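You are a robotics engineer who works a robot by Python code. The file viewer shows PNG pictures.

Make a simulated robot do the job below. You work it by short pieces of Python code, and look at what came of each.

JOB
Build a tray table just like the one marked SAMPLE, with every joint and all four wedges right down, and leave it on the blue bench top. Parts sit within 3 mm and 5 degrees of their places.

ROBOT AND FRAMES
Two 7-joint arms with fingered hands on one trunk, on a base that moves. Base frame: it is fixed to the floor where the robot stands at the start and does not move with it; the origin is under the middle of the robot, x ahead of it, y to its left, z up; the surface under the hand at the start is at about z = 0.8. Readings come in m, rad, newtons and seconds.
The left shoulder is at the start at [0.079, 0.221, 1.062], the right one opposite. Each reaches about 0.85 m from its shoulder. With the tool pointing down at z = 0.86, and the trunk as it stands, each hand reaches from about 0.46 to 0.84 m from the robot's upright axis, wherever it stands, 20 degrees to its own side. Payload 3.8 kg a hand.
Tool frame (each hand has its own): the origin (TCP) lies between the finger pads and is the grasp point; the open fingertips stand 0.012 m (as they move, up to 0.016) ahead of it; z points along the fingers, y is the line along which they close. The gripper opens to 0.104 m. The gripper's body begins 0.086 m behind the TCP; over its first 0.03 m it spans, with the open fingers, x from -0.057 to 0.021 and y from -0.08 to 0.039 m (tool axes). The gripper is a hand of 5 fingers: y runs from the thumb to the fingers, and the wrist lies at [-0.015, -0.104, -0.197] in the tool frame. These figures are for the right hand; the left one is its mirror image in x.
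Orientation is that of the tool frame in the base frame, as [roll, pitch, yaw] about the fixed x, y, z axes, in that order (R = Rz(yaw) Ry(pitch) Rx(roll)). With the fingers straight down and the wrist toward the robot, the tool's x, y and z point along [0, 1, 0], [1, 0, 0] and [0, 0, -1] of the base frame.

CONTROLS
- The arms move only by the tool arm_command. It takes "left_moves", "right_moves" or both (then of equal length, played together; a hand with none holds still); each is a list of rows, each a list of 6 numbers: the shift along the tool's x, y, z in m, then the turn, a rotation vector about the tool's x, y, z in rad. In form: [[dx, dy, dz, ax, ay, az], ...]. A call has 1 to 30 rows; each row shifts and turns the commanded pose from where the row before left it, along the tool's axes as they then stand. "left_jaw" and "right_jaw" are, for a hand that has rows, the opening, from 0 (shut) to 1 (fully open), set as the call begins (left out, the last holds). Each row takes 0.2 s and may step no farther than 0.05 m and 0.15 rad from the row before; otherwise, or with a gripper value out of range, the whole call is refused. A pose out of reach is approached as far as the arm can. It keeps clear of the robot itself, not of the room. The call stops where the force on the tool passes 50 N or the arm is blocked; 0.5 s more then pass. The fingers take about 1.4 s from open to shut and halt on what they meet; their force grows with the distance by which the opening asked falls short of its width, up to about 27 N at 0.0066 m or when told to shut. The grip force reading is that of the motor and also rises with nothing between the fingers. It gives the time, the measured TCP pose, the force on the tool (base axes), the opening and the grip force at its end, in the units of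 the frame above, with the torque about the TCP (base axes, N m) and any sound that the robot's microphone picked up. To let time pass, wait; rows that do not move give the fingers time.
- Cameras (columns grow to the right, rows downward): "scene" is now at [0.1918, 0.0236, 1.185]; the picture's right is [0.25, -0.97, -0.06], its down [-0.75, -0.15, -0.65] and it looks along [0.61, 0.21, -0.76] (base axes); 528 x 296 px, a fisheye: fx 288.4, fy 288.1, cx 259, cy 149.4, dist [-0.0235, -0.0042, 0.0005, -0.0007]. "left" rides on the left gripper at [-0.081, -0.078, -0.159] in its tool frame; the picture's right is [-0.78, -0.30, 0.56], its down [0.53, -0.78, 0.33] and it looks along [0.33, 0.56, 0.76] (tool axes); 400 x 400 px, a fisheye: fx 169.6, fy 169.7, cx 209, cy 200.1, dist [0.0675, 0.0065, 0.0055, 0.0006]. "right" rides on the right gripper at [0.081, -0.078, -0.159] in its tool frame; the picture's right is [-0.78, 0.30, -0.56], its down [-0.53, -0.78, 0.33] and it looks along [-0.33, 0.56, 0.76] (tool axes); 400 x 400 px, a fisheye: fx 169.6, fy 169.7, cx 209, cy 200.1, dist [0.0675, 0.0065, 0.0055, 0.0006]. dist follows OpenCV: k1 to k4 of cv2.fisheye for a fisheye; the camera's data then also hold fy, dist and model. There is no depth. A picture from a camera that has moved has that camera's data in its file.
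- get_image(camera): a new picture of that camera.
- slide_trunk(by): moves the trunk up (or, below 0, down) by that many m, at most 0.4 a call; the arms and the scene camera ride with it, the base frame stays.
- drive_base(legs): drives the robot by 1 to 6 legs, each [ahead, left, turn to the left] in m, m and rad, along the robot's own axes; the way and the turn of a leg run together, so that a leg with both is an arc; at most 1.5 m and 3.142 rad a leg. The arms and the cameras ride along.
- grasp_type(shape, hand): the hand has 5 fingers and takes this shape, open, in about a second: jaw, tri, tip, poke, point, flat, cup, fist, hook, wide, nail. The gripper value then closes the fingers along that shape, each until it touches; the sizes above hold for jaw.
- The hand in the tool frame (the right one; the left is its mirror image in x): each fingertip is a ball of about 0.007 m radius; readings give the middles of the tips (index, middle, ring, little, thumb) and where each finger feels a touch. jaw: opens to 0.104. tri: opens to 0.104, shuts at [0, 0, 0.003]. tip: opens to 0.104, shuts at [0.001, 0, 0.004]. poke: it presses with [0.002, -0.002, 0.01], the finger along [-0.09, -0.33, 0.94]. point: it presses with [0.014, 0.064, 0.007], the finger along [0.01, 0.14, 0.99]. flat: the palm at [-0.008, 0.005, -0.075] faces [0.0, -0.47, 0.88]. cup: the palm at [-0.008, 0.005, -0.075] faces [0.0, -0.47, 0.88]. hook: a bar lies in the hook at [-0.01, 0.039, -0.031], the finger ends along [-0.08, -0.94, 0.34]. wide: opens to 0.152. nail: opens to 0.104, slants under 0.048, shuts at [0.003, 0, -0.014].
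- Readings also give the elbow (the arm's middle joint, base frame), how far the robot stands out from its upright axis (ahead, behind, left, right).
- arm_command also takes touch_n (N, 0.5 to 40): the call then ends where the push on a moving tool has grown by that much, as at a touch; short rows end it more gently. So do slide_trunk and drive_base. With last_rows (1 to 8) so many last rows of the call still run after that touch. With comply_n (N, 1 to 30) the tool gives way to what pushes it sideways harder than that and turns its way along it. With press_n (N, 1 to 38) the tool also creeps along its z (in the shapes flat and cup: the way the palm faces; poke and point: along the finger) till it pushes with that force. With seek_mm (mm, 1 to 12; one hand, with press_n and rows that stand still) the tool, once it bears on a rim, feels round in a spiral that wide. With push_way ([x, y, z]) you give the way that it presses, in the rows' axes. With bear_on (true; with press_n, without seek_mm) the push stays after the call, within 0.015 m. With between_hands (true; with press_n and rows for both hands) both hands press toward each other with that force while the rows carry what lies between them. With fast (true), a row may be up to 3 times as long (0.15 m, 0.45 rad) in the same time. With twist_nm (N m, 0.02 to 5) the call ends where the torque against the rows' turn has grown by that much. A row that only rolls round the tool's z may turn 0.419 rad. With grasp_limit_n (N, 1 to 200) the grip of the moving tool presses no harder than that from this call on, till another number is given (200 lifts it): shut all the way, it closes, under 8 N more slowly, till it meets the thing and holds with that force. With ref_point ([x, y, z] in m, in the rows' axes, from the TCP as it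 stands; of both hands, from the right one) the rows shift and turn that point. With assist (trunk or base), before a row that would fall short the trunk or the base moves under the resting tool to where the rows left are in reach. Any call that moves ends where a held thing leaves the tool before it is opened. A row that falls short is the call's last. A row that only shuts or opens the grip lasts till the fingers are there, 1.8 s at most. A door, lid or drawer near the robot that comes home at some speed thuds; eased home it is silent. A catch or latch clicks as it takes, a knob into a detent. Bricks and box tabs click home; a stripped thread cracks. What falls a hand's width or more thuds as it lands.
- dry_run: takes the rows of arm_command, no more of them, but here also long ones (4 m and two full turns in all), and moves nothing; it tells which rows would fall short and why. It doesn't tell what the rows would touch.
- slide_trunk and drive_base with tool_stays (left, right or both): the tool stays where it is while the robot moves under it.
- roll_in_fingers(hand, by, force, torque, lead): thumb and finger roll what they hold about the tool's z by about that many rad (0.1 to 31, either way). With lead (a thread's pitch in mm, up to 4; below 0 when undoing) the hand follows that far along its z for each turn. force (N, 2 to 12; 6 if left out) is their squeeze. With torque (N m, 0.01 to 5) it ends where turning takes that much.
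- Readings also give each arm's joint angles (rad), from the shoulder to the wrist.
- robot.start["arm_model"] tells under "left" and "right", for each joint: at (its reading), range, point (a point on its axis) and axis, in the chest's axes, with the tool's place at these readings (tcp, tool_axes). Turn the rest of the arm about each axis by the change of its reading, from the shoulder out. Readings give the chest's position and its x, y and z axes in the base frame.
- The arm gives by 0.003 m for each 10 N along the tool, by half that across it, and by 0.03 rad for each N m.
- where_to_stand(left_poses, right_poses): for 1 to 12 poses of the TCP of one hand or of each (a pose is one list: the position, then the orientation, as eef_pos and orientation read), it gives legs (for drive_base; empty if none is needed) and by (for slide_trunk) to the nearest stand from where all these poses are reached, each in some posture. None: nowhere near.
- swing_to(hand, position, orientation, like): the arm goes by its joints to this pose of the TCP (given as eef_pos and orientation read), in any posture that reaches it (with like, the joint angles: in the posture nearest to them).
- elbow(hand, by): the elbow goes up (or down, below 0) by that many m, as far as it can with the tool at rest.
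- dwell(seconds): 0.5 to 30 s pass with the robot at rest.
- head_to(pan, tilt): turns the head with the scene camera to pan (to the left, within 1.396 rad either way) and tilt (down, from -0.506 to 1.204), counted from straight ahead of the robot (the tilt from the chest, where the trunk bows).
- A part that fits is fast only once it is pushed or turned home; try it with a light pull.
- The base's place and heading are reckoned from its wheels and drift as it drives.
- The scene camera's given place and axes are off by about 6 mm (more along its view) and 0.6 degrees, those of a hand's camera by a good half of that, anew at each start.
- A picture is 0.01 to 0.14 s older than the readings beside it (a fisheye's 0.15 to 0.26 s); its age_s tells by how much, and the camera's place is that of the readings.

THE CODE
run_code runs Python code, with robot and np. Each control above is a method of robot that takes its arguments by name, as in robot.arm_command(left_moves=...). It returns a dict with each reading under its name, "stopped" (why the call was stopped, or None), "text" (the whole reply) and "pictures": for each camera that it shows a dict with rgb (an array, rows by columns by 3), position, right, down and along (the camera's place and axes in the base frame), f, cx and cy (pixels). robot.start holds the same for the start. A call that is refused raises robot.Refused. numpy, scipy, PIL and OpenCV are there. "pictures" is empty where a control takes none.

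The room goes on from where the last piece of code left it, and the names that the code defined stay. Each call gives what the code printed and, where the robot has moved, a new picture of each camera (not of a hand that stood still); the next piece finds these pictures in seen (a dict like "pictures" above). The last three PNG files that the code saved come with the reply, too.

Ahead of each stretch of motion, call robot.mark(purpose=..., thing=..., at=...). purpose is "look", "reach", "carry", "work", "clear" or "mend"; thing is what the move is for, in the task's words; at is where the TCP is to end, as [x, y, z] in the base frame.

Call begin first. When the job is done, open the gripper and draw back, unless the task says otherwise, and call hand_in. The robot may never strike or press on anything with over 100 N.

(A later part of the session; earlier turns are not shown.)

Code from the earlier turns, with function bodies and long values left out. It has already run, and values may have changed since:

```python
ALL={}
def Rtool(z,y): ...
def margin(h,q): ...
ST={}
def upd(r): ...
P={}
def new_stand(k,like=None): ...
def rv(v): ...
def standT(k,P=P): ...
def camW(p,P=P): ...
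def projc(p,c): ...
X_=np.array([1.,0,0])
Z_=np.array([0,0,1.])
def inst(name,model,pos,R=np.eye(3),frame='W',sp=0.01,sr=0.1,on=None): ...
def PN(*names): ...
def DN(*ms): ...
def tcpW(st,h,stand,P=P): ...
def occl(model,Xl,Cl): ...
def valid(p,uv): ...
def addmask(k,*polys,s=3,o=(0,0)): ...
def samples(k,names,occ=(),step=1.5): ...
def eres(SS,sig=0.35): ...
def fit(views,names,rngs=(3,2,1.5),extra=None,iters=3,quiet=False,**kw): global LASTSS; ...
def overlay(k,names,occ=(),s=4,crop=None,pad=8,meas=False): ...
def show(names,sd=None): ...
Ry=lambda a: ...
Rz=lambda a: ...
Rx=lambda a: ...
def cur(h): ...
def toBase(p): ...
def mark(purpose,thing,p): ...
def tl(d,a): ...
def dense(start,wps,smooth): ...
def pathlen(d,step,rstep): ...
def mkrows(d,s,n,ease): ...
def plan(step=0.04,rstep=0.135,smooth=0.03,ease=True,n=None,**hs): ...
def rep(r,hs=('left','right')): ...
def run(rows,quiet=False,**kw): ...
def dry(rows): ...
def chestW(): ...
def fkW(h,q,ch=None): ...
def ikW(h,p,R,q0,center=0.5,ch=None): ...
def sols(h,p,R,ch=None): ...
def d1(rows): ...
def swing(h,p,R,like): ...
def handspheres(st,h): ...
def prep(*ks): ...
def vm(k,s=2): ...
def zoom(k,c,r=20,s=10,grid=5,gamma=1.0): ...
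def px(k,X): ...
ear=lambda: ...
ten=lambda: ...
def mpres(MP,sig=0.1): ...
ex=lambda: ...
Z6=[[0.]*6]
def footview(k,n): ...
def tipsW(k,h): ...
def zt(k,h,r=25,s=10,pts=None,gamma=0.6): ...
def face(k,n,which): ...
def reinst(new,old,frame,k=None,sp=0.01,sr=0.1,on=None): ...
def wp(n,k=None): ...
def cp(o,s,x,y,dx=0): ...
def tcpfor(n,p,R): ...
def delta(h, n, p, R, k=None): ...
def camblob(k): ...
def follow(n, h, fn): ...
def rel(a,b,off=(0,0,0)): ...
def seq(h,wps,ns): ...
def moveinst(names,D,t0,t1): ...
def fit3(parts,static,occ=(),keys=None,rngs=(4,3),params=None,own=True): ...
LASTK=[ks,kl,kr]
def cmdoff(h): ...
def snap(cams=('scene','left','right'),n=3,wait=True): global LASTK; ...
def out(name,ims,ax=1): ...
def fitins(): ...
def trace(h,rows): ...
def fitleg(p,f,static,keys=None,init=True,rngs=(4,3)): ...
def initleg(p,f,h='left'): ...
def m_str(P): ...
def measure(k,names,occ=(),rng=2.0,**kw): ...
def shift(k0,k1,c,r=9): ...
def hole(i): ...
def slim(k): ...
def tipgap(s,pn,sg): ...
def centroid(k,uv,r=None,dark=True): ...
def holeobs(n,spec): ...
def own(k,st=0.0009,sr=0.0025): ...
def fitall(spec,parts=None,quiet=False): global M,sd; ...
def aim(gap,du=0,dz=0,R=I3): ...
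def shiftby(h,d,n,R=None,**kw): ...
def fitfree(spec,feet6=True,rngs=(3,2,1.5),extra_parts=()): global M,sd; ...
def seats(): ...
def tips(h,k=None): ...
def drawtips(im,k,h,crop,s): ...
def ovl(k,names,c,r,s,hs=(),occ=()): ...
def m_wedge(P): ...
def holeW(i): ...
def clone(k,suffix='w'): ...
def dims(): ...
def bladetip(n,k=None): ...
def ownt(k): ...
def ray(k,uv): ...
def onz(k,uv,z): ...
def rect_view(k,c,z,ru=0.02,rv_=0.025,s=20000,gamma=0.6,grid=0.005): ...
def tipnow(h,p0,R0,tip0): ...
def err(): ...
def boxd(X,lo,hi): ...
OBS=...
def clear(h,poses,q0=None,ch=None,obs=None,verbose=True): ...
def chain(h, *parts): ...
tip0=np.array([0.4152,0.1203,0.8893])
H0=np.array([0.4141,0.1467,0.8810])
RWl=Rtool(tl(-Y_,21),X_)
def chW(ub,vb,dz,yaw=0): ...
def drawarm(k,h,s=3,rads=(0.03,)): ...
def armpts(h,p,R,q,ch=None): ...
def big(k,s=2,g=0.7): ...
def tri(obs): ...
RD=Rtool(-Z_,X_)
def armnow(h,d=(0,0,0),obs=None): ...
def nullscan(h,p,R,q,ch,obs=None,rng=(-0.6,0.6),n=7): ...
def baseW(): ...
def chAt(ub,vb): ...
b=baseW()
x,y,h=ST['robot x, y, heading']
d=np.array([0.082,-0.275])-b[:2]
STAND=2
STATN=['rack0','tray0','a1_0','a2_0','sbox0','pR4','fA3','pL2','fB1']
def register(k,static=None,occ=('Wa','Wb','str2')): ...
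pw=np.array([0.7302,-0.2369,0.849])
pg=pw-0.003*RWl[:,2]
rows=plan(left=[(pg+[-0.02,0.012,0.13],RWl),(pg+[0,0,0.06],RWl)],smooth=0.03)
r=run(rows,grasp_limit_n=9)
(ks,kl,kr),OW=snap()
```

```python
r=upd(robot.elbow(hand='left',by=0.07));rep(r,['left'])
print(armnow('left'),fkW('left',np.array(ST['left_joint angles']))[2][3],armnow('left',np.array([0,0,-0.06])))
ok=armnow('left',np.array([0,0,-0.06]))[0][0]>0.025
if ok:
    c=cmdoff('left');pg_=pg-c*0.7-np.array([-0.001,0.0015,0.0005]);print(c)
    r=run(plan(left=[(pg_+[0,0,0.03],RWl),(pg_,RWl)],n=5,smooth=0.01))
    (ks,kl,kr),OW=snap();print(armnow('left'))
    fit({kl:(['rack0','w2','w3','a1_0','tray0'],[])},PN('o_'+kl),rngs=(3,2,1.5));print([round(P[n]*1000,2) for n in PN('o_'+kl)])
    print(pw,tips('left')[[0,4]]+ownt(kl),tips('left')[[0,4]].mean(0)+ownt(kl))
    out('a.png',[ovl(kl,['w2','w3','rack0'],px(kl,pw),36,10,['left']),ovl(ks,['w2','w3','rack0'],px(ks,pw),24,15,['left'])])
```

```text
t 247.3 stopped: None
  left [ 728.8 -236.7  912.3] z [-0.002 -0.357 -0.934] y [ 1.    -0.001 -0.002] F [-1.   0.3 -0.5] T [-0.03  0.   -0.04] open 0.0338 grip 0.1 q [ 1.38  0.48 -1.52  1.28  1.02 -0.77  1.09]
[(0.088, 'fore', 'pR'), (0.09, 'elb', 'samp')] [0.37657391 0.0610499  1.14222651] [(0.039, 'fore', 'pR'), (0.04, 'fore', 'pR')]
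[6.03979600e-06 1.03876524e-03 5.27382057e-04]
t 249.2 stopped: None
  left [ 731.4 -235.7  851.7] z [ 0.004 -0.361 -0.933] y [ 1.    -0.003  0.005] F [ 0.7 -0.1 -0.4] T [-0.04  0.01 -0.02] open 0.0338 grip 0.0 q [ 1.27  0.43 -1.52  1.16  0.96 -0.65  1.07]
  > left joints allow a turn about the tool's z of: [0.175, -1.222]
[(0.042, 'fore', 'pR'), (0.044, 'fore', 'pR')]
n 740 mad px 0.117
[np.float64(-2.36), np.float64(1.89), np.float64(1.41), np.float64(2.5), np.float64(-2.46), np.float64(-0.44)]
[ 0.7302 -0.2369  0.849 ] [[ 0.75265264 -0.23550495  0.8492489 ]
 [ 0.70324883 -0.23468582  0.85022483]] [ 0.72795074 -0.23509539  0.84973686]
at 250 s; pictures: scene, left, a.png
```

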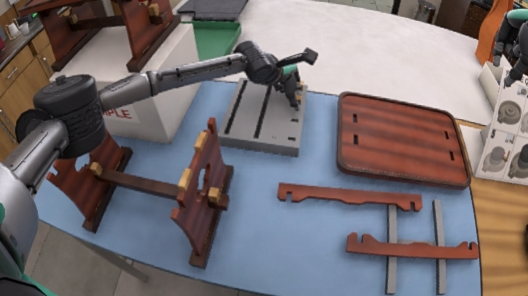

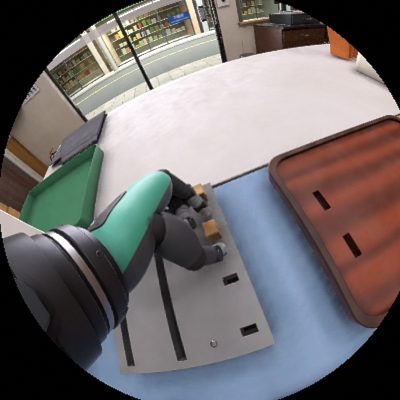

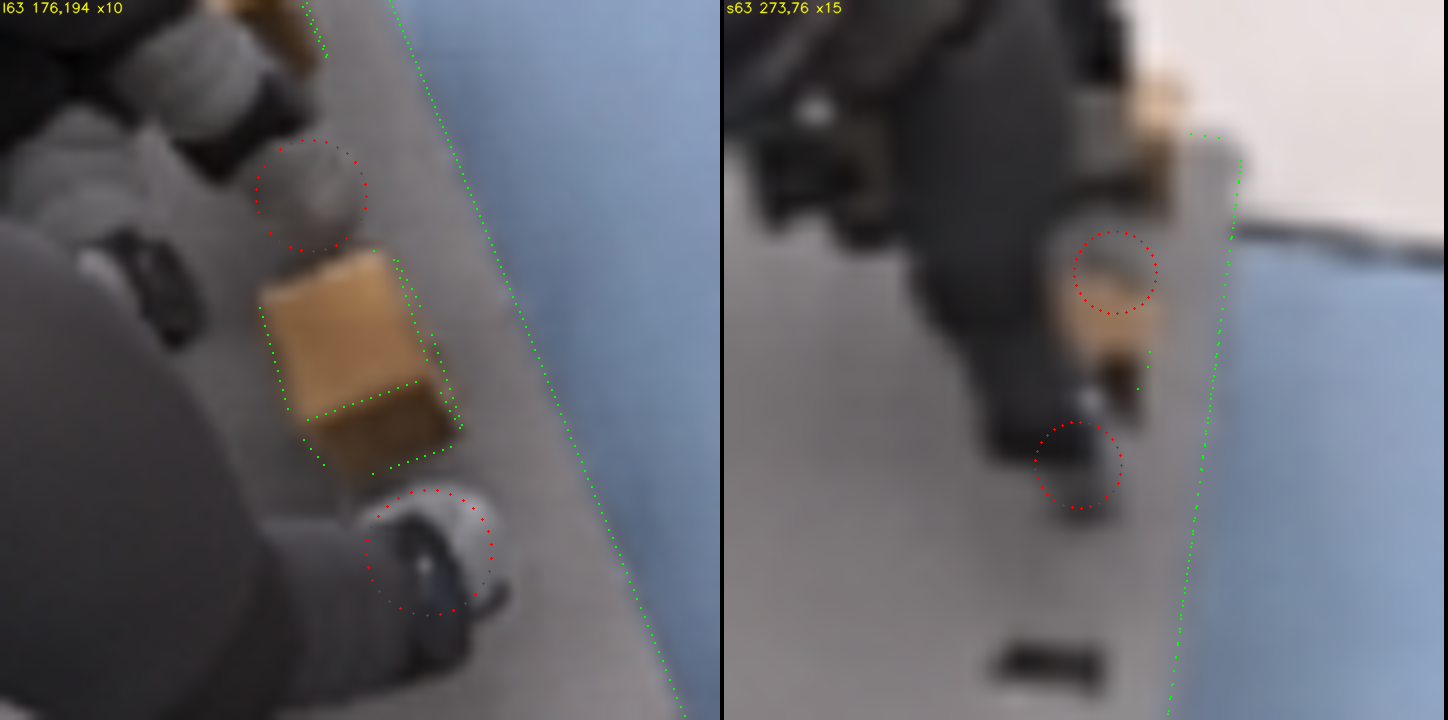

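```python
r=run({'left_moves':Z6},left_jaw=0,grasp_limit_n=9);print(ST['left_fingertips'])
p,R=cur('left');print(p)
inst('tmp','wedge',[0.7305,-0.2369,0.8362]);reinst('W2','tmp','left',None,sp=0.002,sr=0.05)
H3=np.array([0.4143,0.1743,0.8808])
pt,Rt=tcpfor('W2',H3+[0,0.02,0.0275+0.010],rv([0,0,0.003]))
wps=[(p+[0,0,0.07],R),(np.array([0.66,-0.21,1.02]),Rt),(np.array([0.50,-0.09,1.08]),Rt),(np.array([0.44,0.05,1.08]),Rt),(np.array([0.42,0.21,1.075]),Rt),(pt+[0,0.008,0.06],Rt),(pt,Rt)]
rows=chain('left',('seq',[(p+[0,0,0.006],R),(p+[0,0,0.018],R),(p+[0,0,0.036],R)],[1,1,1]),('plan',wps,dict(smooth=0.035)))
print(len(rows['left_moves']),robot.dry_run(**rows)['text'][:200])
tr=trace('left',rows['left_moves']);_=clear('left',tr)
print(min(min(boxd(t[0]+[0,0,-0.043],*OBS[k]) for k in('pL','pR')) for t in tr[:-3]))
```

```text
t 251.4 stopped: None
  left [ 731.7 -235.7  851.6] z [ 0.006 -0.361 -0.933] y [ 1.    -0.002  0.007] F [0.6 0.2 0.1] T [ 0.01  0.04 -0.02] open 0.0134 grip 9.2 q [ 1.27  0.43 -1.52  1.16  0.96 -0.65  1.07]
  > left_mean force: [0.23, 0.15, 0.1]
  > left_touch: [[-0.0004, 0.0075, 0.0042], -, -, -, [-0.0001, -0.0114, 0.0032]]
  > right_mean force: [0.1, -0.11, 0.13]
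  > left joints allow a turn about the tool's z of: [0.175, -1.222]
[[-0.001, 0.0122, 0.0038], [0.0086, -0.0028, -0.0532], [0.0254, -0.0069, -0.0605], [0.0363, -0.0074, -0.0671], [0.0012, -0.0159, 0.0032]]
[ 0.73165384 -0.23565934  0.8516    ]
25 every row is in reach
left fingertips at the last pose, as now bent (base frame): [[0.316, 0.342, 0.932], [0.29, 0.363, 0.981], [0.279, 0.377, 0.983], [0.274, 0.389, 0.984], [0.29, 0.331, 0.932]]
[ 0.732 -0.236  0.858] clr 0.044 fore-pR e 0.0000 marg 0.83 [ 1.24  0.43 -1.45  1.16  0.94 -0.69  1.03] elb [0.37 0.05 1.11]
[ 0.732 -0.236  0.87 ] clr 0.050 fore-pR e 0.0000 marg 0.84 [ 1.23  0.43 -1.4   1.19  0.93 -0.73  1.02] elb [0.37 0.05 1.11]
[ 0.732 -0.236  0.888] clr 0.062 fore-pR e 0.0000 marg 0.85 [ 1.24  0.45 -1.37  1.22  0.93 -0.77  1.01] elb [0.37 0.05 1.11]
[ 0.731 -0.235  0.91 ] clr 0.078 fore-pR e 0.0000 marg 0.87 [ 1.27  0.47 -1.35  1.26  0.94 -0.82  1.01] elb [0.37 0.06 1.12]
[ 0.715 -0.23   0.944] clr 0.097 elb-samp e 0.0000 marg 0.94 [ 1.3   0.54 -1.33  1.4   0.95 -0.9   1.06] elb [0.37 0.08 1.13]
[ 0.693 -0.222  0.975] clr 0.099 upper-pL e 0.0000 marg 0.96 [ 1.33  0.62 -1.32  1.55  0.96 -0.97  1.11] elb [0.36 0.1  1.14]
[ 0.671 -0.213  1.004] clr 0.105 fore-samp e 0.0000 marg 0.83 [ 1.37  0.7  -1.31  1.68  0.99 -1.03  1.15] elb [0.35 0.12 1.16]
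[ 0.644 -0.197  1.025] clr 0.112 fore-samp e 0.0000 marg 0.69 [ 1.41  0.81 -1.31  1.82  1.03 -1.07  1.19] elb [0.33 0.14 1.17]
[ 0.614 -0.176  1.037] clr 0.114 palm-pR e 0.0000 marg 0.56 [ 1.42  0.93 -1.3   1.96  1.06 -1.08  1.21] elb [0.31 0.17 1.18]
[ 0.585 -0.154  1.048] clr 0.102 knuck-pR e 0.0000 marg 0.43 [ 1.43  1.05 -1.29  2.08  1.1  -1.09  1.21] elb [0.28 0.19 1.18]
[ 0.556 -0.132  1.059] clr 0.102 knuck-pR e 0.0000 marg 0.32 [ 1.43  1.18 -1.26  2.19  1.15 -1.09  1.2 ] elb [0.25 0.21 1.19]
[ 0.527 -0.11   1.07 ] clr 0.090 knuck-samp e 0.0000 marg 0.22 [ 1.42  1.32 -1.22  2.3   1.22 -1.08  1.17] elb [0.21 0.23 1.2 ]
[ 0.501 -0.084  1.078] clr 0.080 knuck-samp e 0.0000 marg 0.14 [ 1.4   1.47 -1.16  2.38  1.32 -1.05  1.1 ] elb [0.17 0.24 1.21]
[ 0.483 -0.05   1.08 ] clr 0.070 knuck-samp e 0.0000 marg 0.11 [ 1.36  1.63 -1.12  2.41  1.43 -0.97  0.98] elb [0.12 0.24 1.22]
[ 0.468 -0.015  1.08 ] clr 0.072 knuck-samp e 0.0000 marg 0.10 [ 1.34  1.79 -1.13  2.41  1.56 -0.9   0.82] elb [0.08 0.24 1.24]
[0.453 0.02  1.08 ] clr 0.086 knuck-samp e 0.0000 marg 0.12 [ 1.38  1.92 -1.18  2.4   1.69 -0.86  0.63] elb [0.04 0.23 1.24]
[0.441 0.056 1.08 ] clr 0.098 knuck-samp e 0.0000 marg 0.16 [ 1.47  2.01 -1.27  2.35  1.8  -0.88  0.45] elb [0.02 0.23 1.24]
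[0.435 0.094 1.079] clr 0.104 knuck-samp e 0.0000 marg 0.24 [ 1.55  2.06 -1.35  2.27  1.88 -0.92  0.29] elb [0.   0.22 1.23]
[0.43  0.131 1.077] clr 0.109 knuck-samp e 0.0000 marg 0.34 [ 1.61  2.08 -1.41  2.18  1.94 -0.97  0.15] elb [-0.    0.22  1.22]
[0.425 0.169 1.076] clr 0.113 knuck-samp e 0.0000 marg 0.44 [ 1.65  2.09 -1.45  2.07  1.99 -1.03  0.02] elb [-0.01  0.22  1.22]
[0.42  0.203 1.064] clr 0.118 knuck-samp e 0.0000 marg 0.47 [ 1.66  2.09 -1.5   1.97  2.03 -1.04 -0.1 ] elb [-0.01  0.22  1.21]
[0.417 0.206 1.026] clr 0.108 knuck-pL e 0.0000 marg 0.46 [ 1.62  2.1  -1.58  1.97  2.04 -0.94 -0.18] elb [-0.01  0.22  1.22]
[0.416 0.203 0.989] clr 0.082 knuck-pL e 0.0000 marg 0.47 [ 1.55  2.09 -1.65  1.97  2.07 -0.82 -0.25] elb [-0.01  0.22  1.22]
[0.415 0.198 0.951] clr 0.059 palm-pL e 0.0000 marg 0.50 [ 1.48  2.06 -1.72  1.96  2.11 -0.69 -0.32] elb [0.   0.22 1.23]
[0.415 0.196 0.934] clr 0.050 palm-pL e 0.0000 marg 0.52 [ 1.44  2.04 -1.75  1.95  2.13 -0.64 -0.36] elb [0.01 0.22 1.23]
0.027631322906634538
at 251 s; pictures: scene, left
```

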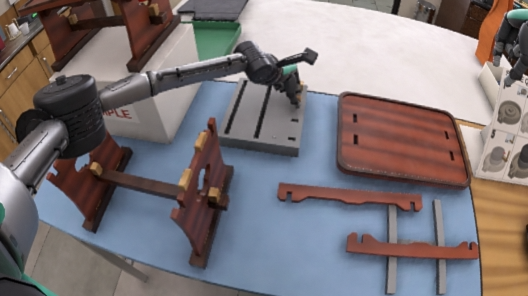

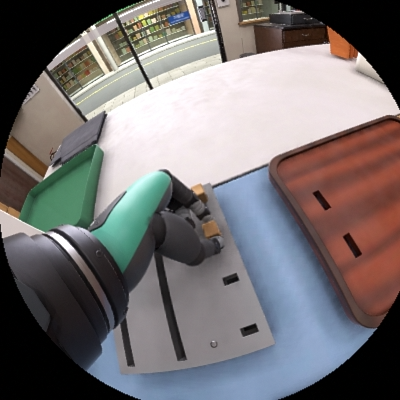

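```python
mark('carry','third wedge',[0.4145,0.175,0.896])
r=run(rows)
(ks,kl,kr),OW=snap()
fit({kl:(['pL2','fB1','sbox0','pR4','fA3'],['str2','Wb'])},PN('o_'+kl),rngs=(3,2,1.5));print([round(P[n]*1000,2) for n in PN('o_'+kl)])
out('a.png',[ovl(kl,['W2','str2','pL2','fB1','Wb'],px(kl,H3),45,9,['left']),rect_view(kl,H3,H3[2],0.018,0.02,gamma=0.6)])
out('b.png',[zoom(kl,px(kl,cur('left')[0]),22,17,grid=5,gamma=0.7)])
```

```text
t 256.9 stopped: None
  left [415.6 194.  936.6] z [ 0.001 -0.363 -0.932] y [ 1.    -0.     0.001] F [ 0.   0.  -0.6] T [-0.01  0.01  0.03] open 0.0131 grip 9.2 q [ 1.62  2.08 -1.84  1.96  2.02 -0.72 -0.29]
  > left_touch: [[-0.0005, 0.007, 0.0036], -, -, -, [-0.0004, -0.0112, 0.0026]]
  > left joints allow a turn about the tool's z of: [2.793, -2.967]
n 822 mad px 0.102
[np.float64(-2.18), np.float64(-1.42), np.float64(-0.03), np.float64(-1.35), np.float64(1.25), np.float64(-0.21)]
at 257 s; pictures: scene, left, a.png, b.png
```

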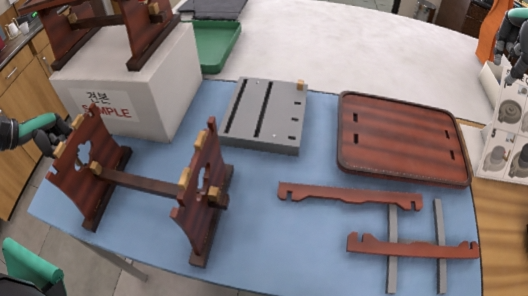

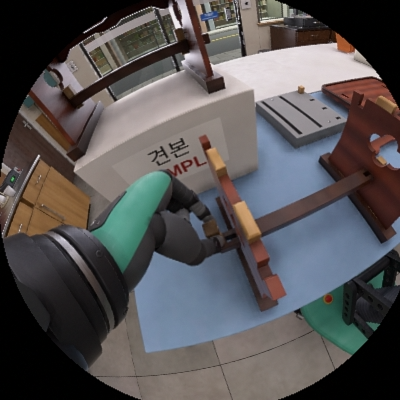

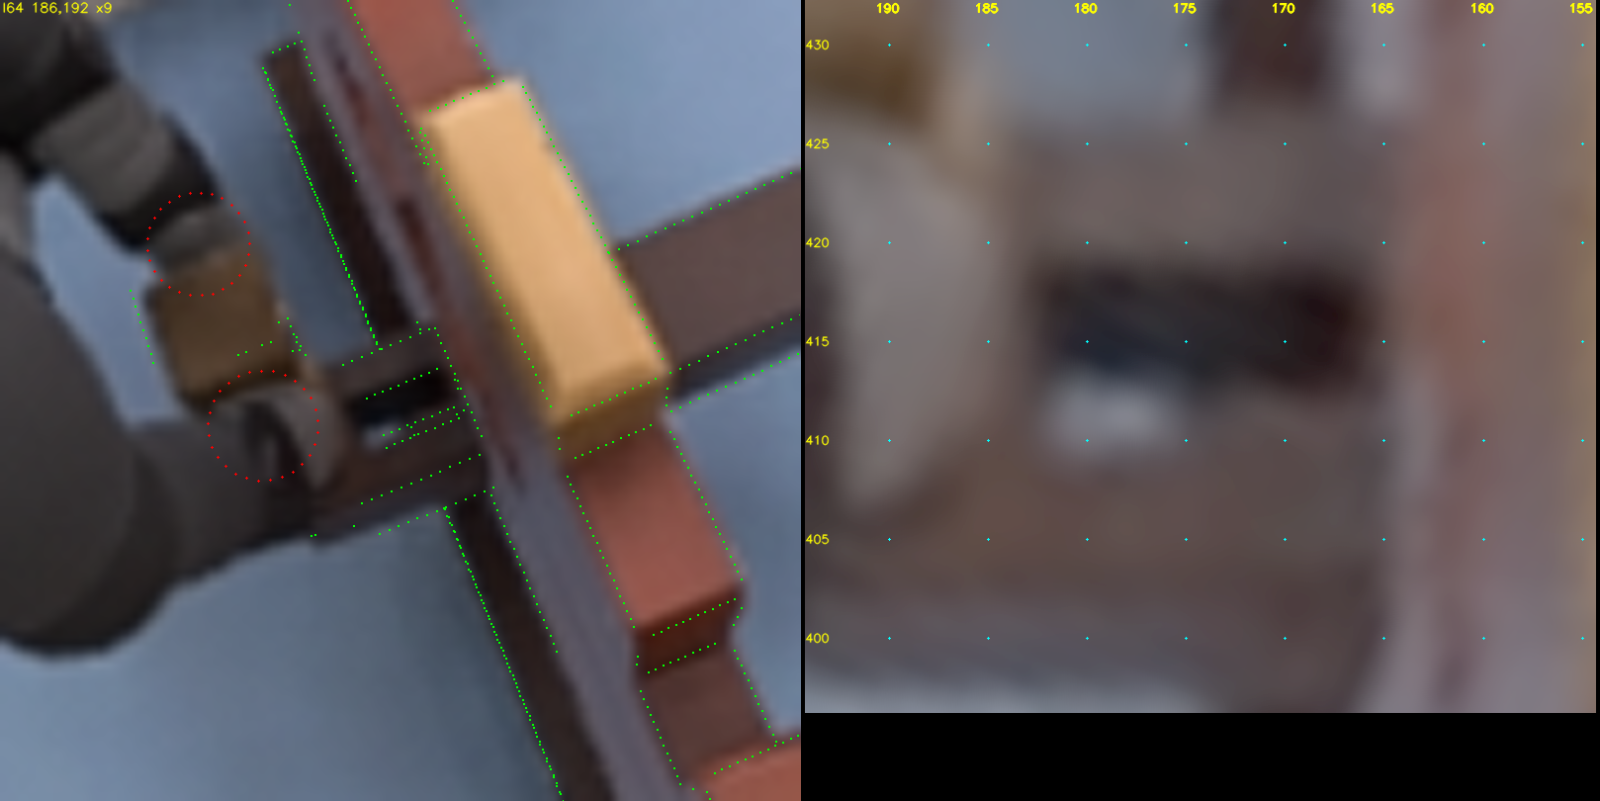

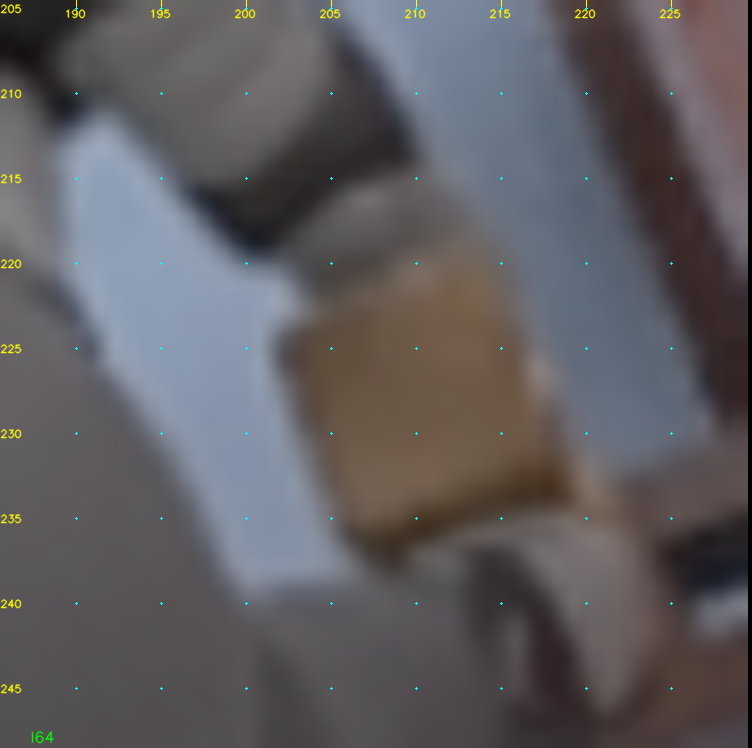

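```python
THUMB_L=[(209,238),(213,235.5),(219,234.2),(222.5,236),(225,243),(222,250),(195,260),(195,239)]
addmask(clone(kl),THUMB_L,s=1)
P['wd.L']=0.0275;P['wd.t']=0.0075;P['wd.c']=0.0
p0,R0w=cur('left')
inst('tmpw','wedge',[0.4143,0.1895,p0[2]-0.0154],sp=[0.003,0.003,0.0007],sr=[0.02,0.02,0.05])
sd=fit({kl+'w':(['tmpw'],[])},PN('tmpw'),rngs=(2,1.5,1.2));print([round(sd[n]*1000,2) for n in PN('tmpw')]);wp('tmpw');print(bladetip('tmpw'))
out('a.png',[ovl(kl+'w',['tmpw'],[212,230],20,18)])
```

```text
n 31 mad px 0.084
[np.float64(0.56), np.float64(0.22), np.float64(0.67), np.float64(10.11), np.float64(17.83), np.float64(23.03)]
tmpw [411.9 192.1 920.9] rot mrad [ 8.2 10.4  4.4]
[0.41160126 0.1923429  0.89337197]
at 257 s; pictures: a.png
```

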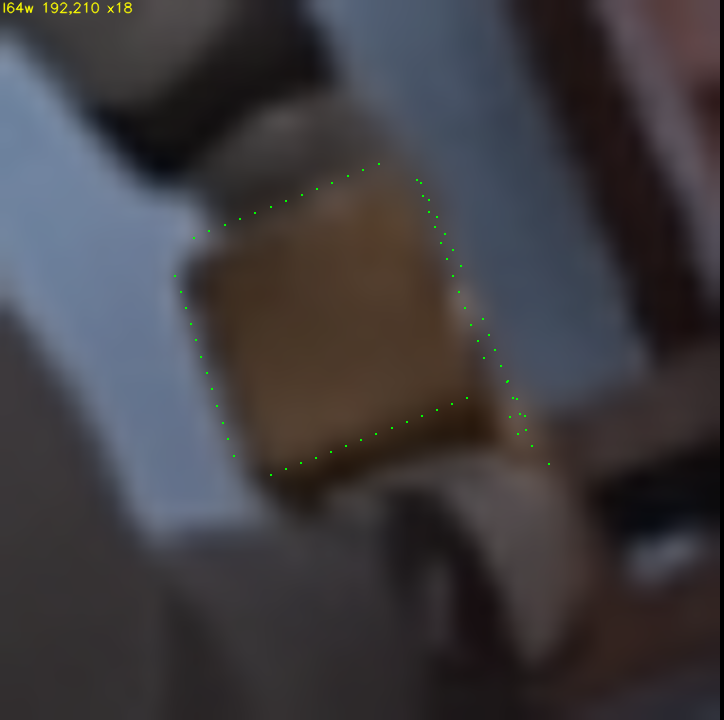

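```python
for k in('l62','l63','l64'):
    p_=ALL[k];Rc,tc=camW(p_);Rh,th_=tcpW(p_['st'],'left',p_['stand']);q=dict(p_);q.pop('own');Rc0,tc0=camW(q)
    print(k,p_['own'],'cam in tool',np.round(1000*Rh.T@(tc0-th_),2),np.round(1000*Rh.T@(tc-th_),2),'tcp',np.round(th_*1000,1),'px tcp',np.round(px(k,th_),2),np.round(projc(q,(th_-tc0)@Rc0),2))
Rc,tc=camW(ALL['l63']);X=Rc.T@(np.array([P['w2.x'],P['w2.y'],0.8365])-tc);Rc,tc=camW(ALL['l64']);print(Rc@X+tc)
ALL['l63']['nohm']=True
out('a.png',[ovl(clone('l63'),['w2'],[212,230],20,18),zoom('l63',[212,230],20,18),zoom('l64',[212,230],20,18)])
```

```text
l62 o_l62 cam in tool [ -82.26  -82.73 -159.82] [ -80.69  -84.21 -161.97] tcp [ 729.  -236.3  912.4] px tcp [211.   227.68] [209.58 229.19]
l63 o_l63 cam in tool [ -83.4   -82.09 -159.36] [ -82.16  -84.45 -161.36] tcp [ 731.3 -235.7  851.6] px tcp [210.34 228.64] [208.65 230.25]
l64 o_l64 cam in tool [ -80.99  -82.96 -159.28] [ -82.3   -85.14 -158.74] tcp [415.5 194.  936.7] px tcp [208.43 227.34] [210.42 228.64]
[0.41311169 0.19193993 0.91894833]
at 257 s; pictures: a.png
```

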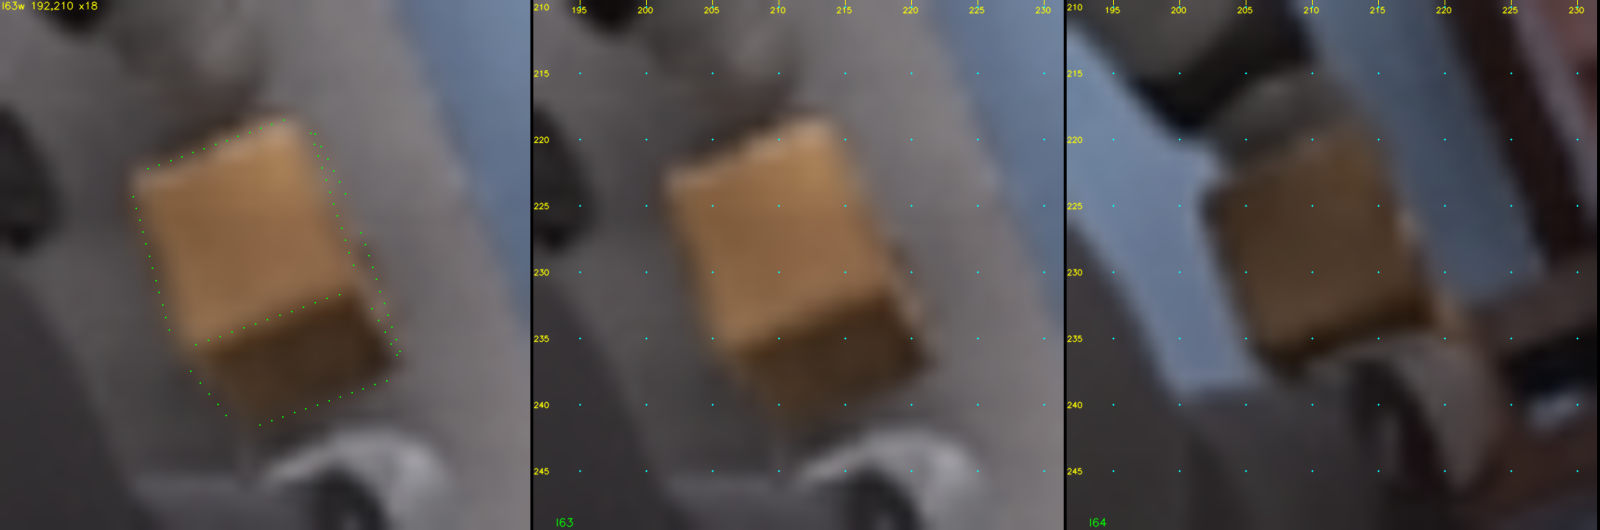

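```python
HAND='left'
def err(): return tipnow(HAND,p0,R0w,tip0)-H0
tip0=np.array([0.4122,0.1921,0.8932]);H0=np.array([0.4141,0.1738,0.8808])
c=cmdoff('left');print(c)
d=H0+[0,0,0.0035]-tip0-c*0.7
r=run(seq('left',[(p0+d*[0.8,0.8,0.6],R0w),(p0+d,R0w)],[2,2]))
upd(robot.dwell(seconds=0.5));print(np.round(err()*1000,2),standT(STAND)[0]@np.array(ST['left_mean force']),cmdoff('left'))
```

```text
[-0.00079937 -0.00072965 -0.00156153]
t 258.6 stopped: None
  left [416.6 175.5 926.8] z [ 0.002 -0.363 -0.932] y [ 1.    -0.002  0.002] F [-0.4  0.4  0.9] T [0.   0.01 0.02] open 0.0123 grip 8.9 q [ 1.6   2.06 -1.86  2.01  1.98 -0.66 -0.24]
  > left_touch: [[-0.0016, 0.0074, 0.0046], -, -, -, [0.0003, -0.0115, 0.0028]]
  > left joints allow a turn about the tool's z of: [2.793, -2.967]
[-0.74 -0.4   2.7 ] [0.05945174 0.06136359 0.08      ] [ 5.39345877e-04 -1.32060031e-06  1.88870385e-04]
at 259 s; pictures: scene, left
```

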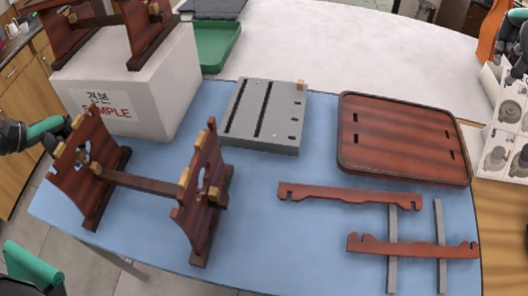

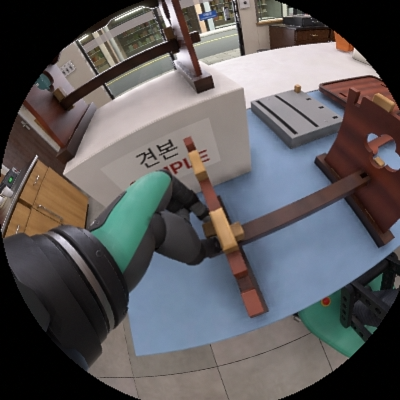

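```python
mark('work','third wedge',[0.417,0.176,0.896])
p,R=cur('left')
r=run(seq('left',[(p+[0.0003,0.0003,-0.001],R),(p+[0.0003,0.0003,-0.010],R)],[1,3]),touch_n=4);print(np.round(err()*1000,2))
if not r['stopped']:
    r=shiftby('left',[0,0,-0.023],5,touch_n=6);print(np.round(err()*1000,2))
(ks,kl,kr),OW=snap();print(standT(STAND)[0]@np.array(ST['left_mean force']))
out('b.png',[zoom(kl,px(kl,H3),30,12,grid=10,gamma=0.6),zoom(ks,px(ks,H3),30,12,grid=10,gamma=0.6)])
```

```text
t 260.3 stopped: None
  left [418.1 177.  916.6] z [ 0.004 -0.363 -0.932] y [1.    0.001 0.004] F [ 0.5 -0.2  0. ] T [-0.03 -0.03  0.  ] open 0.0123 grip 9.3 q [ 1.6   2.05 -1.89  2.    1.99 -0.63 -0.26]
  > left_touch: [[-0.0014, 0.0073, 0.0034], -, -, -, [-0.0004, -0.0113, 0.0033]]
  > left joints allow a turn about the tool's z of: [2.793, -2.967]
[ 0.73  1.28 -7.71]
t 261.7 stopped: None
  left [418.  176.3 896.6] z [ 0.006 -0.364 -0.931] y [ 1.    -0.     0.006] F [-0.3 -0.3  4.9] T [-0.   -0.03  0.  ] open 0.0123 grip 8.8 q [ 1.6   2.02 -1.96  1.96  2.02 -0.58 -0.31]
  > left_touch: [[-0.0013, 0.0072, 0.0032], -, -, -, [0.0005, -0.0113, 0.0028]]
  > left joints allow a turn about the tool's z of: [2.618, -0.175]
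[  0.72   0.52 -27.71]
[-0.85931908 -0.09471387  4.44      ]
at 262 s; pictures: scene, left, b.png
```

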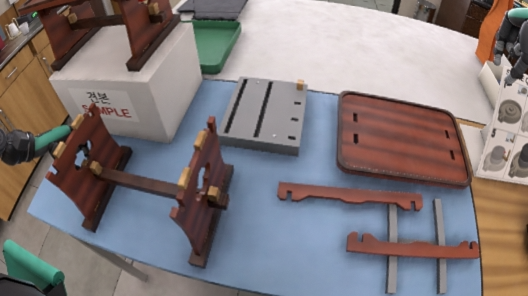

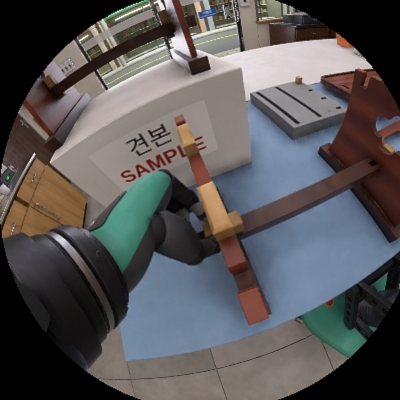

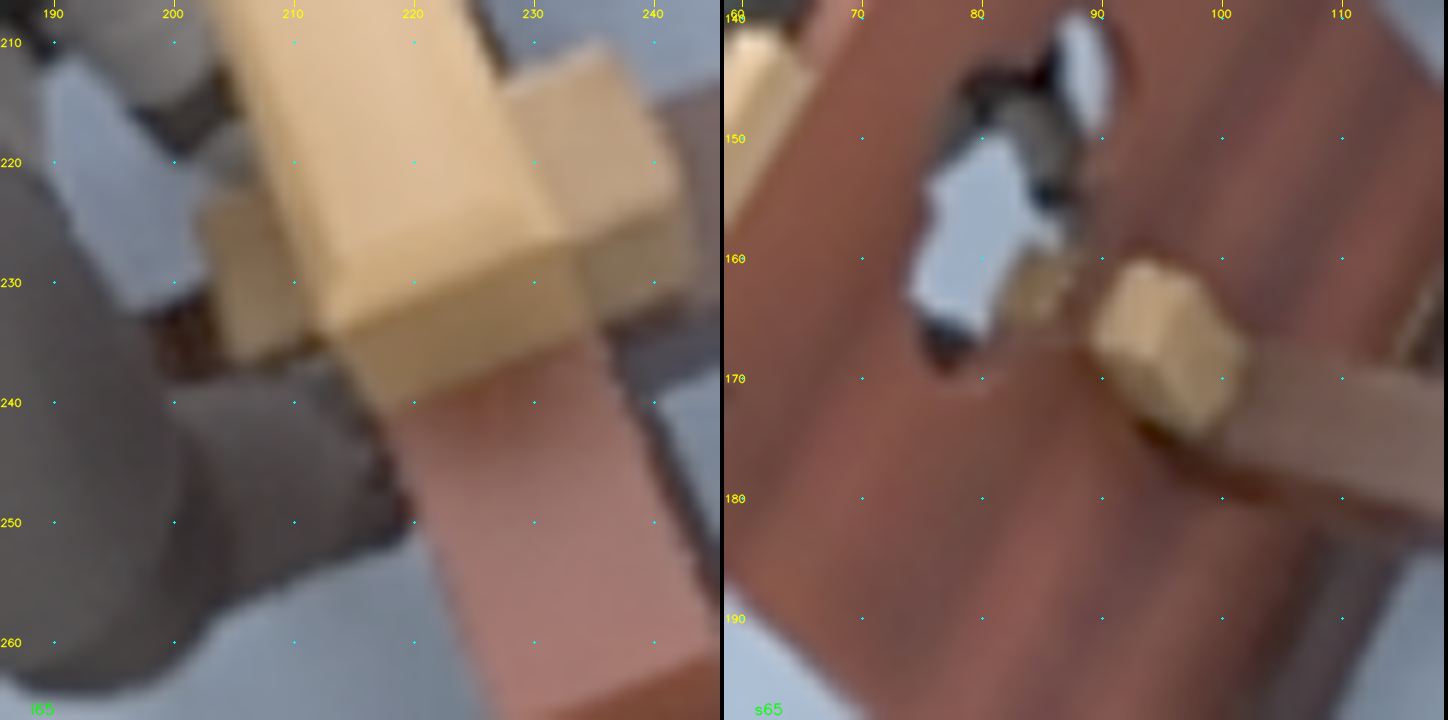

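```python
p,R=cur('left')
pw=np.array([0.7878,-0.2367,0.849]);pg=pw-0.003*RWl[:,2]
wps=[(p+[0,0.018,0.035],RWl),(np.array([0.42,0.205,1.045]),RWl),(np.array([0.44,0.05,1.05]),RWl),(np.array([0.51,-0.09,1.05]),RWl),(np.array([0.70,-0.215,1.0]),RWl),(pg+[0,0,0.055],RWl)]
rows=plan(left=wps,smooth=0.035)
print(len(rows['left_moves']),robot.dry_run(**rows)['text'][:200])
tr=trace('left',rows['left_moves']);res=clear('left',tr,verbose=False);print([round(x[0][0],3) for x in res],[round(margin('left',x[2]).min(),2) for x in res])
print([round(float(min(boxd(t[0]+[0,0,-0.003],*OBS[k]) for k in('pL','pR'))),3) for t in tr])
```

```text
22 every row is in reach
left fingertips at the last pose, as now bent (base frame): [[0.829, 0.098, 0.898], [0.804, 0.122, 0.953], [0.796, 0.137, 0.953], [0.789, 0.149, 0.954], [0.804, 0.089, 0.898]]
[np.float64(0.038), np.float64(0.059), np.float64(0.082), np.float64(0.106), np.float64(0.096), np.float64(0.081), np.float64(0.079), np.float64(0.087), np.float64(0.082), np.float64(0.066), np.float64(0.064), np.float64(0.074), np.float64(0.086), np.float64(0.088), np.float64(0.098), np.float64(0.109), np.float64(0.098), np.float64(0.092), np.float64(0.088), np.float64(0.083), np.float64(0.086), np.float64(0.087)] [np.float64(0.54), np.float64(0.5), np.float64(0.48), np.float64(0.47), np.float64(0.43), np.float64(0.32), np.float64(0.22), np.float64(0.15), np.float64(0.11), np.float64(0.11), np.float64(0.12), np.float64(0.16), np.float64(0.25), np.float64(0.37), np.float64(0.49), np.float64(0.63), np.float64(0.78), np.float64(0.95), np.float64(0.96), np.float64(0.86), np.float64(0.73), np.float64(0.66)]
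[0.022, 0.031, 0.035, 0.042, 0.04, 0.048, 0.076, 0.11, 0.127, 0.096, 0.067, 0.046, 0.045, 0.066, 0.098, 0.134, 0.17, 0.207, 0.237, 0.263, 0.289, 0.301]
at 262 s; pictures: scene
```

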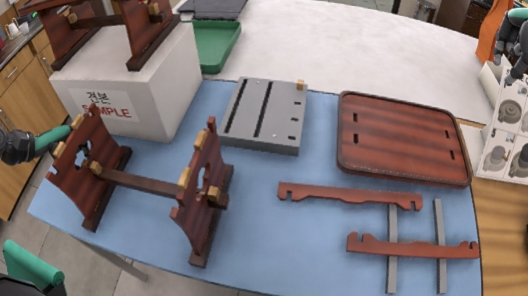

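```python
mark('clear','third wedge',wps[0][0])
r=run({'left_moves':Z6},left_jaw=0.33,quiet=True)
mark('reach','fourth wedge',pg)
r=run(rows)
print(armnow('left'),fkW('left',np.array(ST['left_joint angles']))[2][3],armnow('left',np.array([0,0,-0.055])))
if armnow('left',np.array([0,0,-0.055]))[0][0]>0.02:
    c=cmdoff('left');pg_=pg-c*0.7+np.array([0.0008,0.001,0]);print(c)
    r=run(plan(left=[(pg_+[0,0,0.03],RWl),(pg_,RWl)],n=4,smooth=0.01))
(ks,kl,kr),OW=snap();print(armnow('left'))
fit({kl:(['rack0','w3','a1_0','tray0'],[])},PN('o_'+kl),rngs=(3,2,1.5));print([round(P[n]*1000,2) for n in PN('o_'+kl)])
out('a.png',[ovl(clone(kl),['w3'],[212,230],25,15),zoom('l63',[212,230],25,15)])
```

```text
t 269.7 stopped: None
  left [ 788.5 -235.9  900.9] z [-0.009 -0.355 -0.935] y [ 1.     0.001 -0.01 ] F [ 1.5 -0.5  0.7] T [-0.   -0.01 -0.02] open 0.0323 grip 0.1 q [ 1.36  0.26 -1.43  0.82  1.21 -0.72  0.74]
  > left joints allow a turn about the tool's z of: [0.349, -0.698]
[(0.09, 'elb', 'samp'), (0.09, 'fore', 'pR')] [ 0.39657094 -0.0034629   1.1340545 ] [(0.043, 'knuck', 'rack'), (0.045, 'fore', 'pR')]
[-0.00018927  0.00134839  0.00025329]
t 270.7 stopped: None
  left [ 788.8 -234.3  852.1] z [ 0.007 -0.361 -0.933] y [1.    0.002 0.007] F [ 0.  -0.4 -0.4] T [-0.02 -0.02  0.  ] open 0.0323 grip 0.0 q [ 1.28  0.2  -1.42  0.7   1.21 -0.61  0.67]
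  > left joints allow a turn about the tool's z of: [0.175, -0.524]
[(0.049, 'knuck', 'rack'), (0.054, 'fore', 'pR')]
n 655 mad px 0.166
[np.float64(-1.37), np.float64(2.57), np.float64(0.99), np.float64(-4.44), np.float64(2.04), np.float64(-3.72)]
at 271 s; pictures: scene, left, a.png
```

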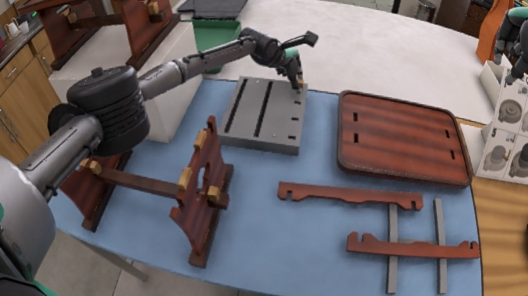

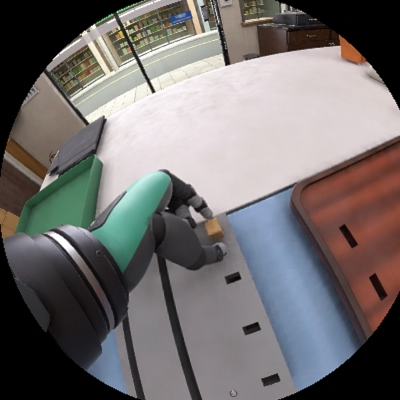

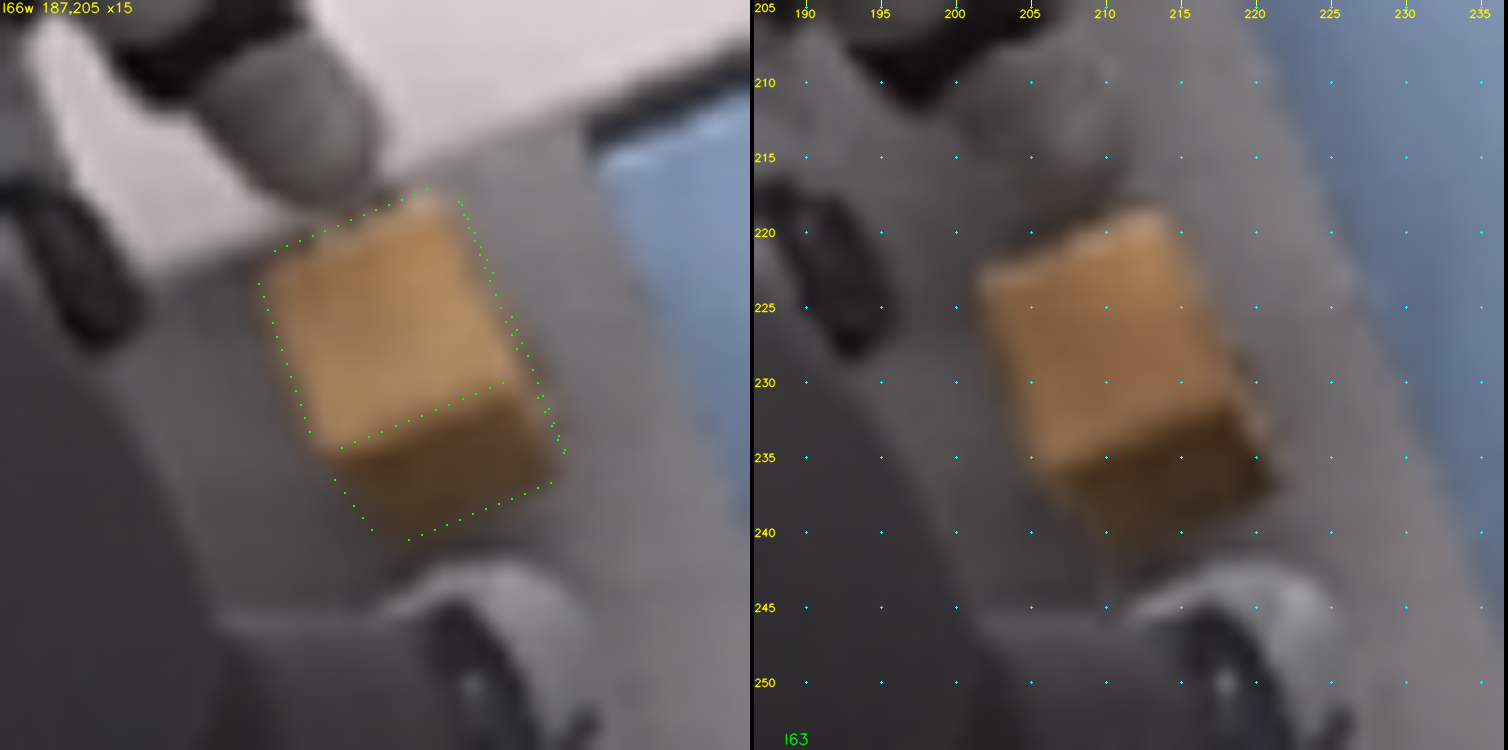

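```python
r=shiftby('left',[0,-0.0018,0],1,quiet=True)
r=run({'left_moves':Z6},left_jaw=0,grasp_limit_n=9);print(ST['left_fingertips'])
p,R=cur('left');zg3=p[2]
inst('tmp','wedge',[p[0]-0.002,p[1]-0.001,0.8362]);reinst('W3','tmp','left',None,sp=0.002,sr=0.05)
RT=Rtool(X_,-Z_);RBl=Rtool(X_,Z_);RD180=Rtool(-Z_,-X_)
c={'a2pick':([0.391,-0.5356,0.824],RD),'a1pick':([0.50,-0.384,0.82],RD),'a1pick180':([0.5,-0.384,0.82],RD180),'farT':([0.483,0.026,0.976],RT),'farB':([0.483,0.026,0.976],RBl),'nearT':([0.339,0.026,0.976],RT),'nearB':([0.339,0.026,0.976],RBl)}
for ub,vb in((-0.03,-0.15),(-0.1,-0.1),(-0.15,-0.05),(-0.15,0.1)):
    ch=chAt(ub,vb);print(ub,vb)
    for n,(pp,RR) in c.items():
        S_=sols('right',np.array(pp),RR,ch);S_=sorted(S_,key=lambda q:-margin('right',q).min())[:3]
        print('   ',n,' | '.join('%s m%.2f'%(np.round(q,1),margin('right',q).min()) for q in S_))
print(np.round(ST['right_joint angles'],2))
```

```text
t 273.1 stopped: None
  left [ 789.  -233.6  853.2] z [ 0.009 -0.361 -0.933] y [1.    0.002 0.009] F [ 2.2 -0.1  0.1] T [-0.01 -0.01 -0.01] open 0.0115 grip 9.1 q [ 1.28  0.2  -1.42  0.7   1.2  -0.61  0.68]
  > left_mean force: [0.69, 0.09, 0.27]
  > left_touch: [[-0.001, 0.007, 0.0051], -, -, -, [-0.0006, -0.0113, 0.0015]]
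  > right_mean force: [0.18, 0.01, 0.14]
  > left joints allow a turn about the tool's z of: [0.175, -0.524]
[[-0.0012, 0.0119, 0.0057], [0.0073, -0.0024, -0.0504], [0.0248, -0.0069, -0.0605], [0.0355, -0.0082, -0.0649], [-0.0004, -0.0161, 0.0036]]
-0.03 -0.15
    a2pick [-0.3  0.9  0.2  2.   0.7 -1.   0.3] m0.51 | [-0.4  1.1  0.1  2.   0.8 -0.9  0.4] m0.51 | [ 0.   1.6 -0.5  2.   0.7 -0.5  0.9] m0.51
    a1pick [ 0.3  0.5 -0.3  1.8  0.3 -1.2  0.4] m0.74 | [ 0.5  0.8 -0.7  1.8  0.5 -1.1  0.7] m0.74 | [ 0.8  1.  -1.1  1.8  0.6 -1.   0.9] m0.74
    a1pick180 
    farT [ 1.2 -0.2 -1.6  1.4  0.2 -1.6 -1.6] m0.22 | [ 1.4 -0.2 -1.7  1.4  0.4 -1.5 -1.4] m0.20 | [ 1.6 -0.3 -1.9  1.4 -2.5  1.4  1.9] m0.14
    farB [ 0.7 -0.2 -1.5  0.9 -1.6 -1.5  2. ] m0.17 | [ 0.6 -0.2 -1.3  0.9 -1.8 -1.4  2. ] m0.15 | [ 0.6 -0.3 -1.2  0.9  1.2  1.4 -1.1] m0.13
    nearT [ 0.4 -0.3 -1.3  1.7 -0.6 -1.8 -2. ] m0.12 | [ 1.5 -0.3 -1.9  1.7  0.6 -1.8 -1.1] m0.09 | [ 1.6 -0.4 -1.9  1.7 -2.4  1.7  2.2] m0.04
    nearB [ 0.3 -0.1 -1.4  1.3 -2.  -1.5  1.8] m0.27 | [ 0.1 -0.2 -1.2  1.3  0.9  1.3 -1.3] m0.23
-0.1 -0.1
    a2pick [ 0.1  1.  -0.1  1.7  0.9 -0.9  0.2] m0.85 | [ 0.1  1.2 -0.3  1.7  1.  -0.8  0.3] m0.85 | [ 0.7  1.4 -1.   1.7  1.1 -0.6  0.5] m0.85
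    a1pick [ 0.9  0.9 -1.1  1.4  0.8 -0.9  0.7] m1.09 | [ 0.7  0.7 -0.7  1.4  0.6 -1.   0.5] m1.04 | [ 0.5  0.5 -0.4  1.4  0.5 -1.1  0.3] m0.92
    a1pick180 
    farT [ 1.3 -0.  -1.6  1.3  0.3 -1.4 -1.6] m0.35 | [ 1.4 -0.1 -1.7  1.3  0.5 -1.4 -1.5] m0.34 | [ 1.7 -0.1 -2.   1.3 -2.5  1.2  1.8] m0.28
    farB [ 0.8 -0.2 -1.5  0.8 -1.5 -1.4  2.1] m0.25 | [ 0.7 -0.2 -1.3  0.8 -1.8 -1.3  2.2] m0.22 | [ 0.6 -0.2 -1.1  0.8  1.2  1.3 -1. ] m0.19
    nearT [ 1.6 -0.1 -1.9  1.8  0.6 -1.7 -1.1] m0.30 | [ 1.7 -0.2 -2.   1.8 -2.4  1.6  2.1] m0.24 | [ 0.9 -0.  -1.4  1.8 -0.1 -1.8 -1.7] m0.21
    nearB [ 0.5  0.  -1.4  1.4 -1.8 -1.5  1.8] m0.43 | [ 0.4 -0.  -1.3  1.4 -2.  -1.4  1.9] m0.40 | [ 0.2 -0.1 -1.1  1.4  0.9  1.2 -1.2] m0.33
-0.15 -0.05
    a2pick [ 0.8  1.2 -1.   1.3  1.3 -0.6  0.1] m1.19 | [ 0.4  1.  -0.4  1.3  1.1 -0.8 -0. ] m1.18 | [ 0.4  0.5  0.3  1.3 -2.5  1.2  2.7] m0.25
    a1pick [ 0.9  0.7 -0.8  1.1  0.8 -0.9  0.2] m1.04 | [ 1.   0.7 -1.   1.1  0.9 -0.8  0.3] m1.04 | [ 0.8  0.5 -0.4  1.1  0.6 -1.   0.1] m0.94
    a1pick180 
    farT [ 1.4  0.1 -1.6  1.3  0.4 -1.3 -1.7] m0.47 | [ 1.7  0.  -2.   1.3 -2.5  1.1  1.7] m0.39
    farB [ 0.9 -0.1 -1.4  0.8 -1.5 -1.4  2.3] m0.31 | [ 0.8 -0.1 -1.2  0.8 -1.8 -1.3  2.3] m0.28 | [ 0.7 -0.2 -0.9  0.8  1.   1.2 -0.8] m0.23
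    nearT [ 1.6  0.1 -1.9  1.8  0.5 -1.5 -1.2] m0.46 | [ 1.8  0.  -2.   1.8 -2.5  1.4  2.1] m0.39 | [ 1.1  0.2 -1.5  1.8  0.1 -1.7 -1.6] m0.33
    nearB [ 0.6  0.2 -1.4  1.4 -1.7 -1.4  1.9] m0.56 | [ 0.4  0.1 -1.2  1.4 -2.  -1.3  2. ] m0.50 | [ 0.2 -0.  -0.9  1.4  0.9  1.1 -1.1] m0.39
-0.15 0.1
    a2pick [ 0.9  0.9 -0.4  0.4 -1.7  0.9  2.3] m0.36 | [ 1.   0.9 -0.5  0.4  1.5 -0.9 -0.9] m0.36 | [ 0.9  0.9 -0.3  0.4  1.3 -0.9 -0.9] m0.36
    a1pick [ 1.1  0.7 -0.9  0.5  1.3 -0.7 -0.4] m0.48 | [ 1.   0.6 -0.6  0.5  1.1 -0.8 -0.4] m0.48 | [ 1.   0.6 -0.5  0.5 -2.1  0.8  2.7] m0.30
    a1pick180 
    farT [ 1.4  0.5 -1.7  1.7  0.4 -1.2 -1.6] m0.81 | [ 1.7  0.5 -2.   1.7 -2.6  1.1  1.7] m0.24
    farB [ 0.8  0.4 -1.2  1.2 -1.7 -1.3  2.3] m0.69 | [ 0.6  0.3 -0.9  1.2 -1.9 -1.1  2.3] m0.65 | [ 0.4  0.1 -0.5  1.2  0.7  0.9 -0.6] m0.46
    nearT [ 1.5  0.7 -1.8  2.2  0.3 -1.5 -1.4] m0.30 | [ 1.3  0.7 -1.7  2.2  0.2 -1.5 -1.5] m0.30 | [ 0.9  0.7 -1.3  2.2  0.1 -1.5 -1.7] m0.30
    nearB [ 0.1  0.4 -0.9  1.7 -2.1 -1.1  2.2] m0.78 | [ 0.5  0.6 -1.3  1.7 -1.7 -1.4  2.1] m0.62 | [-0.1  0.1 -0.5  1.7  0.6  0.8 -0.7] m0.54
[ 1.43  1.29 -0.86  2.07  1.32 -1.55  0.7 ]
at 273 s; pictures: scene, left
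```

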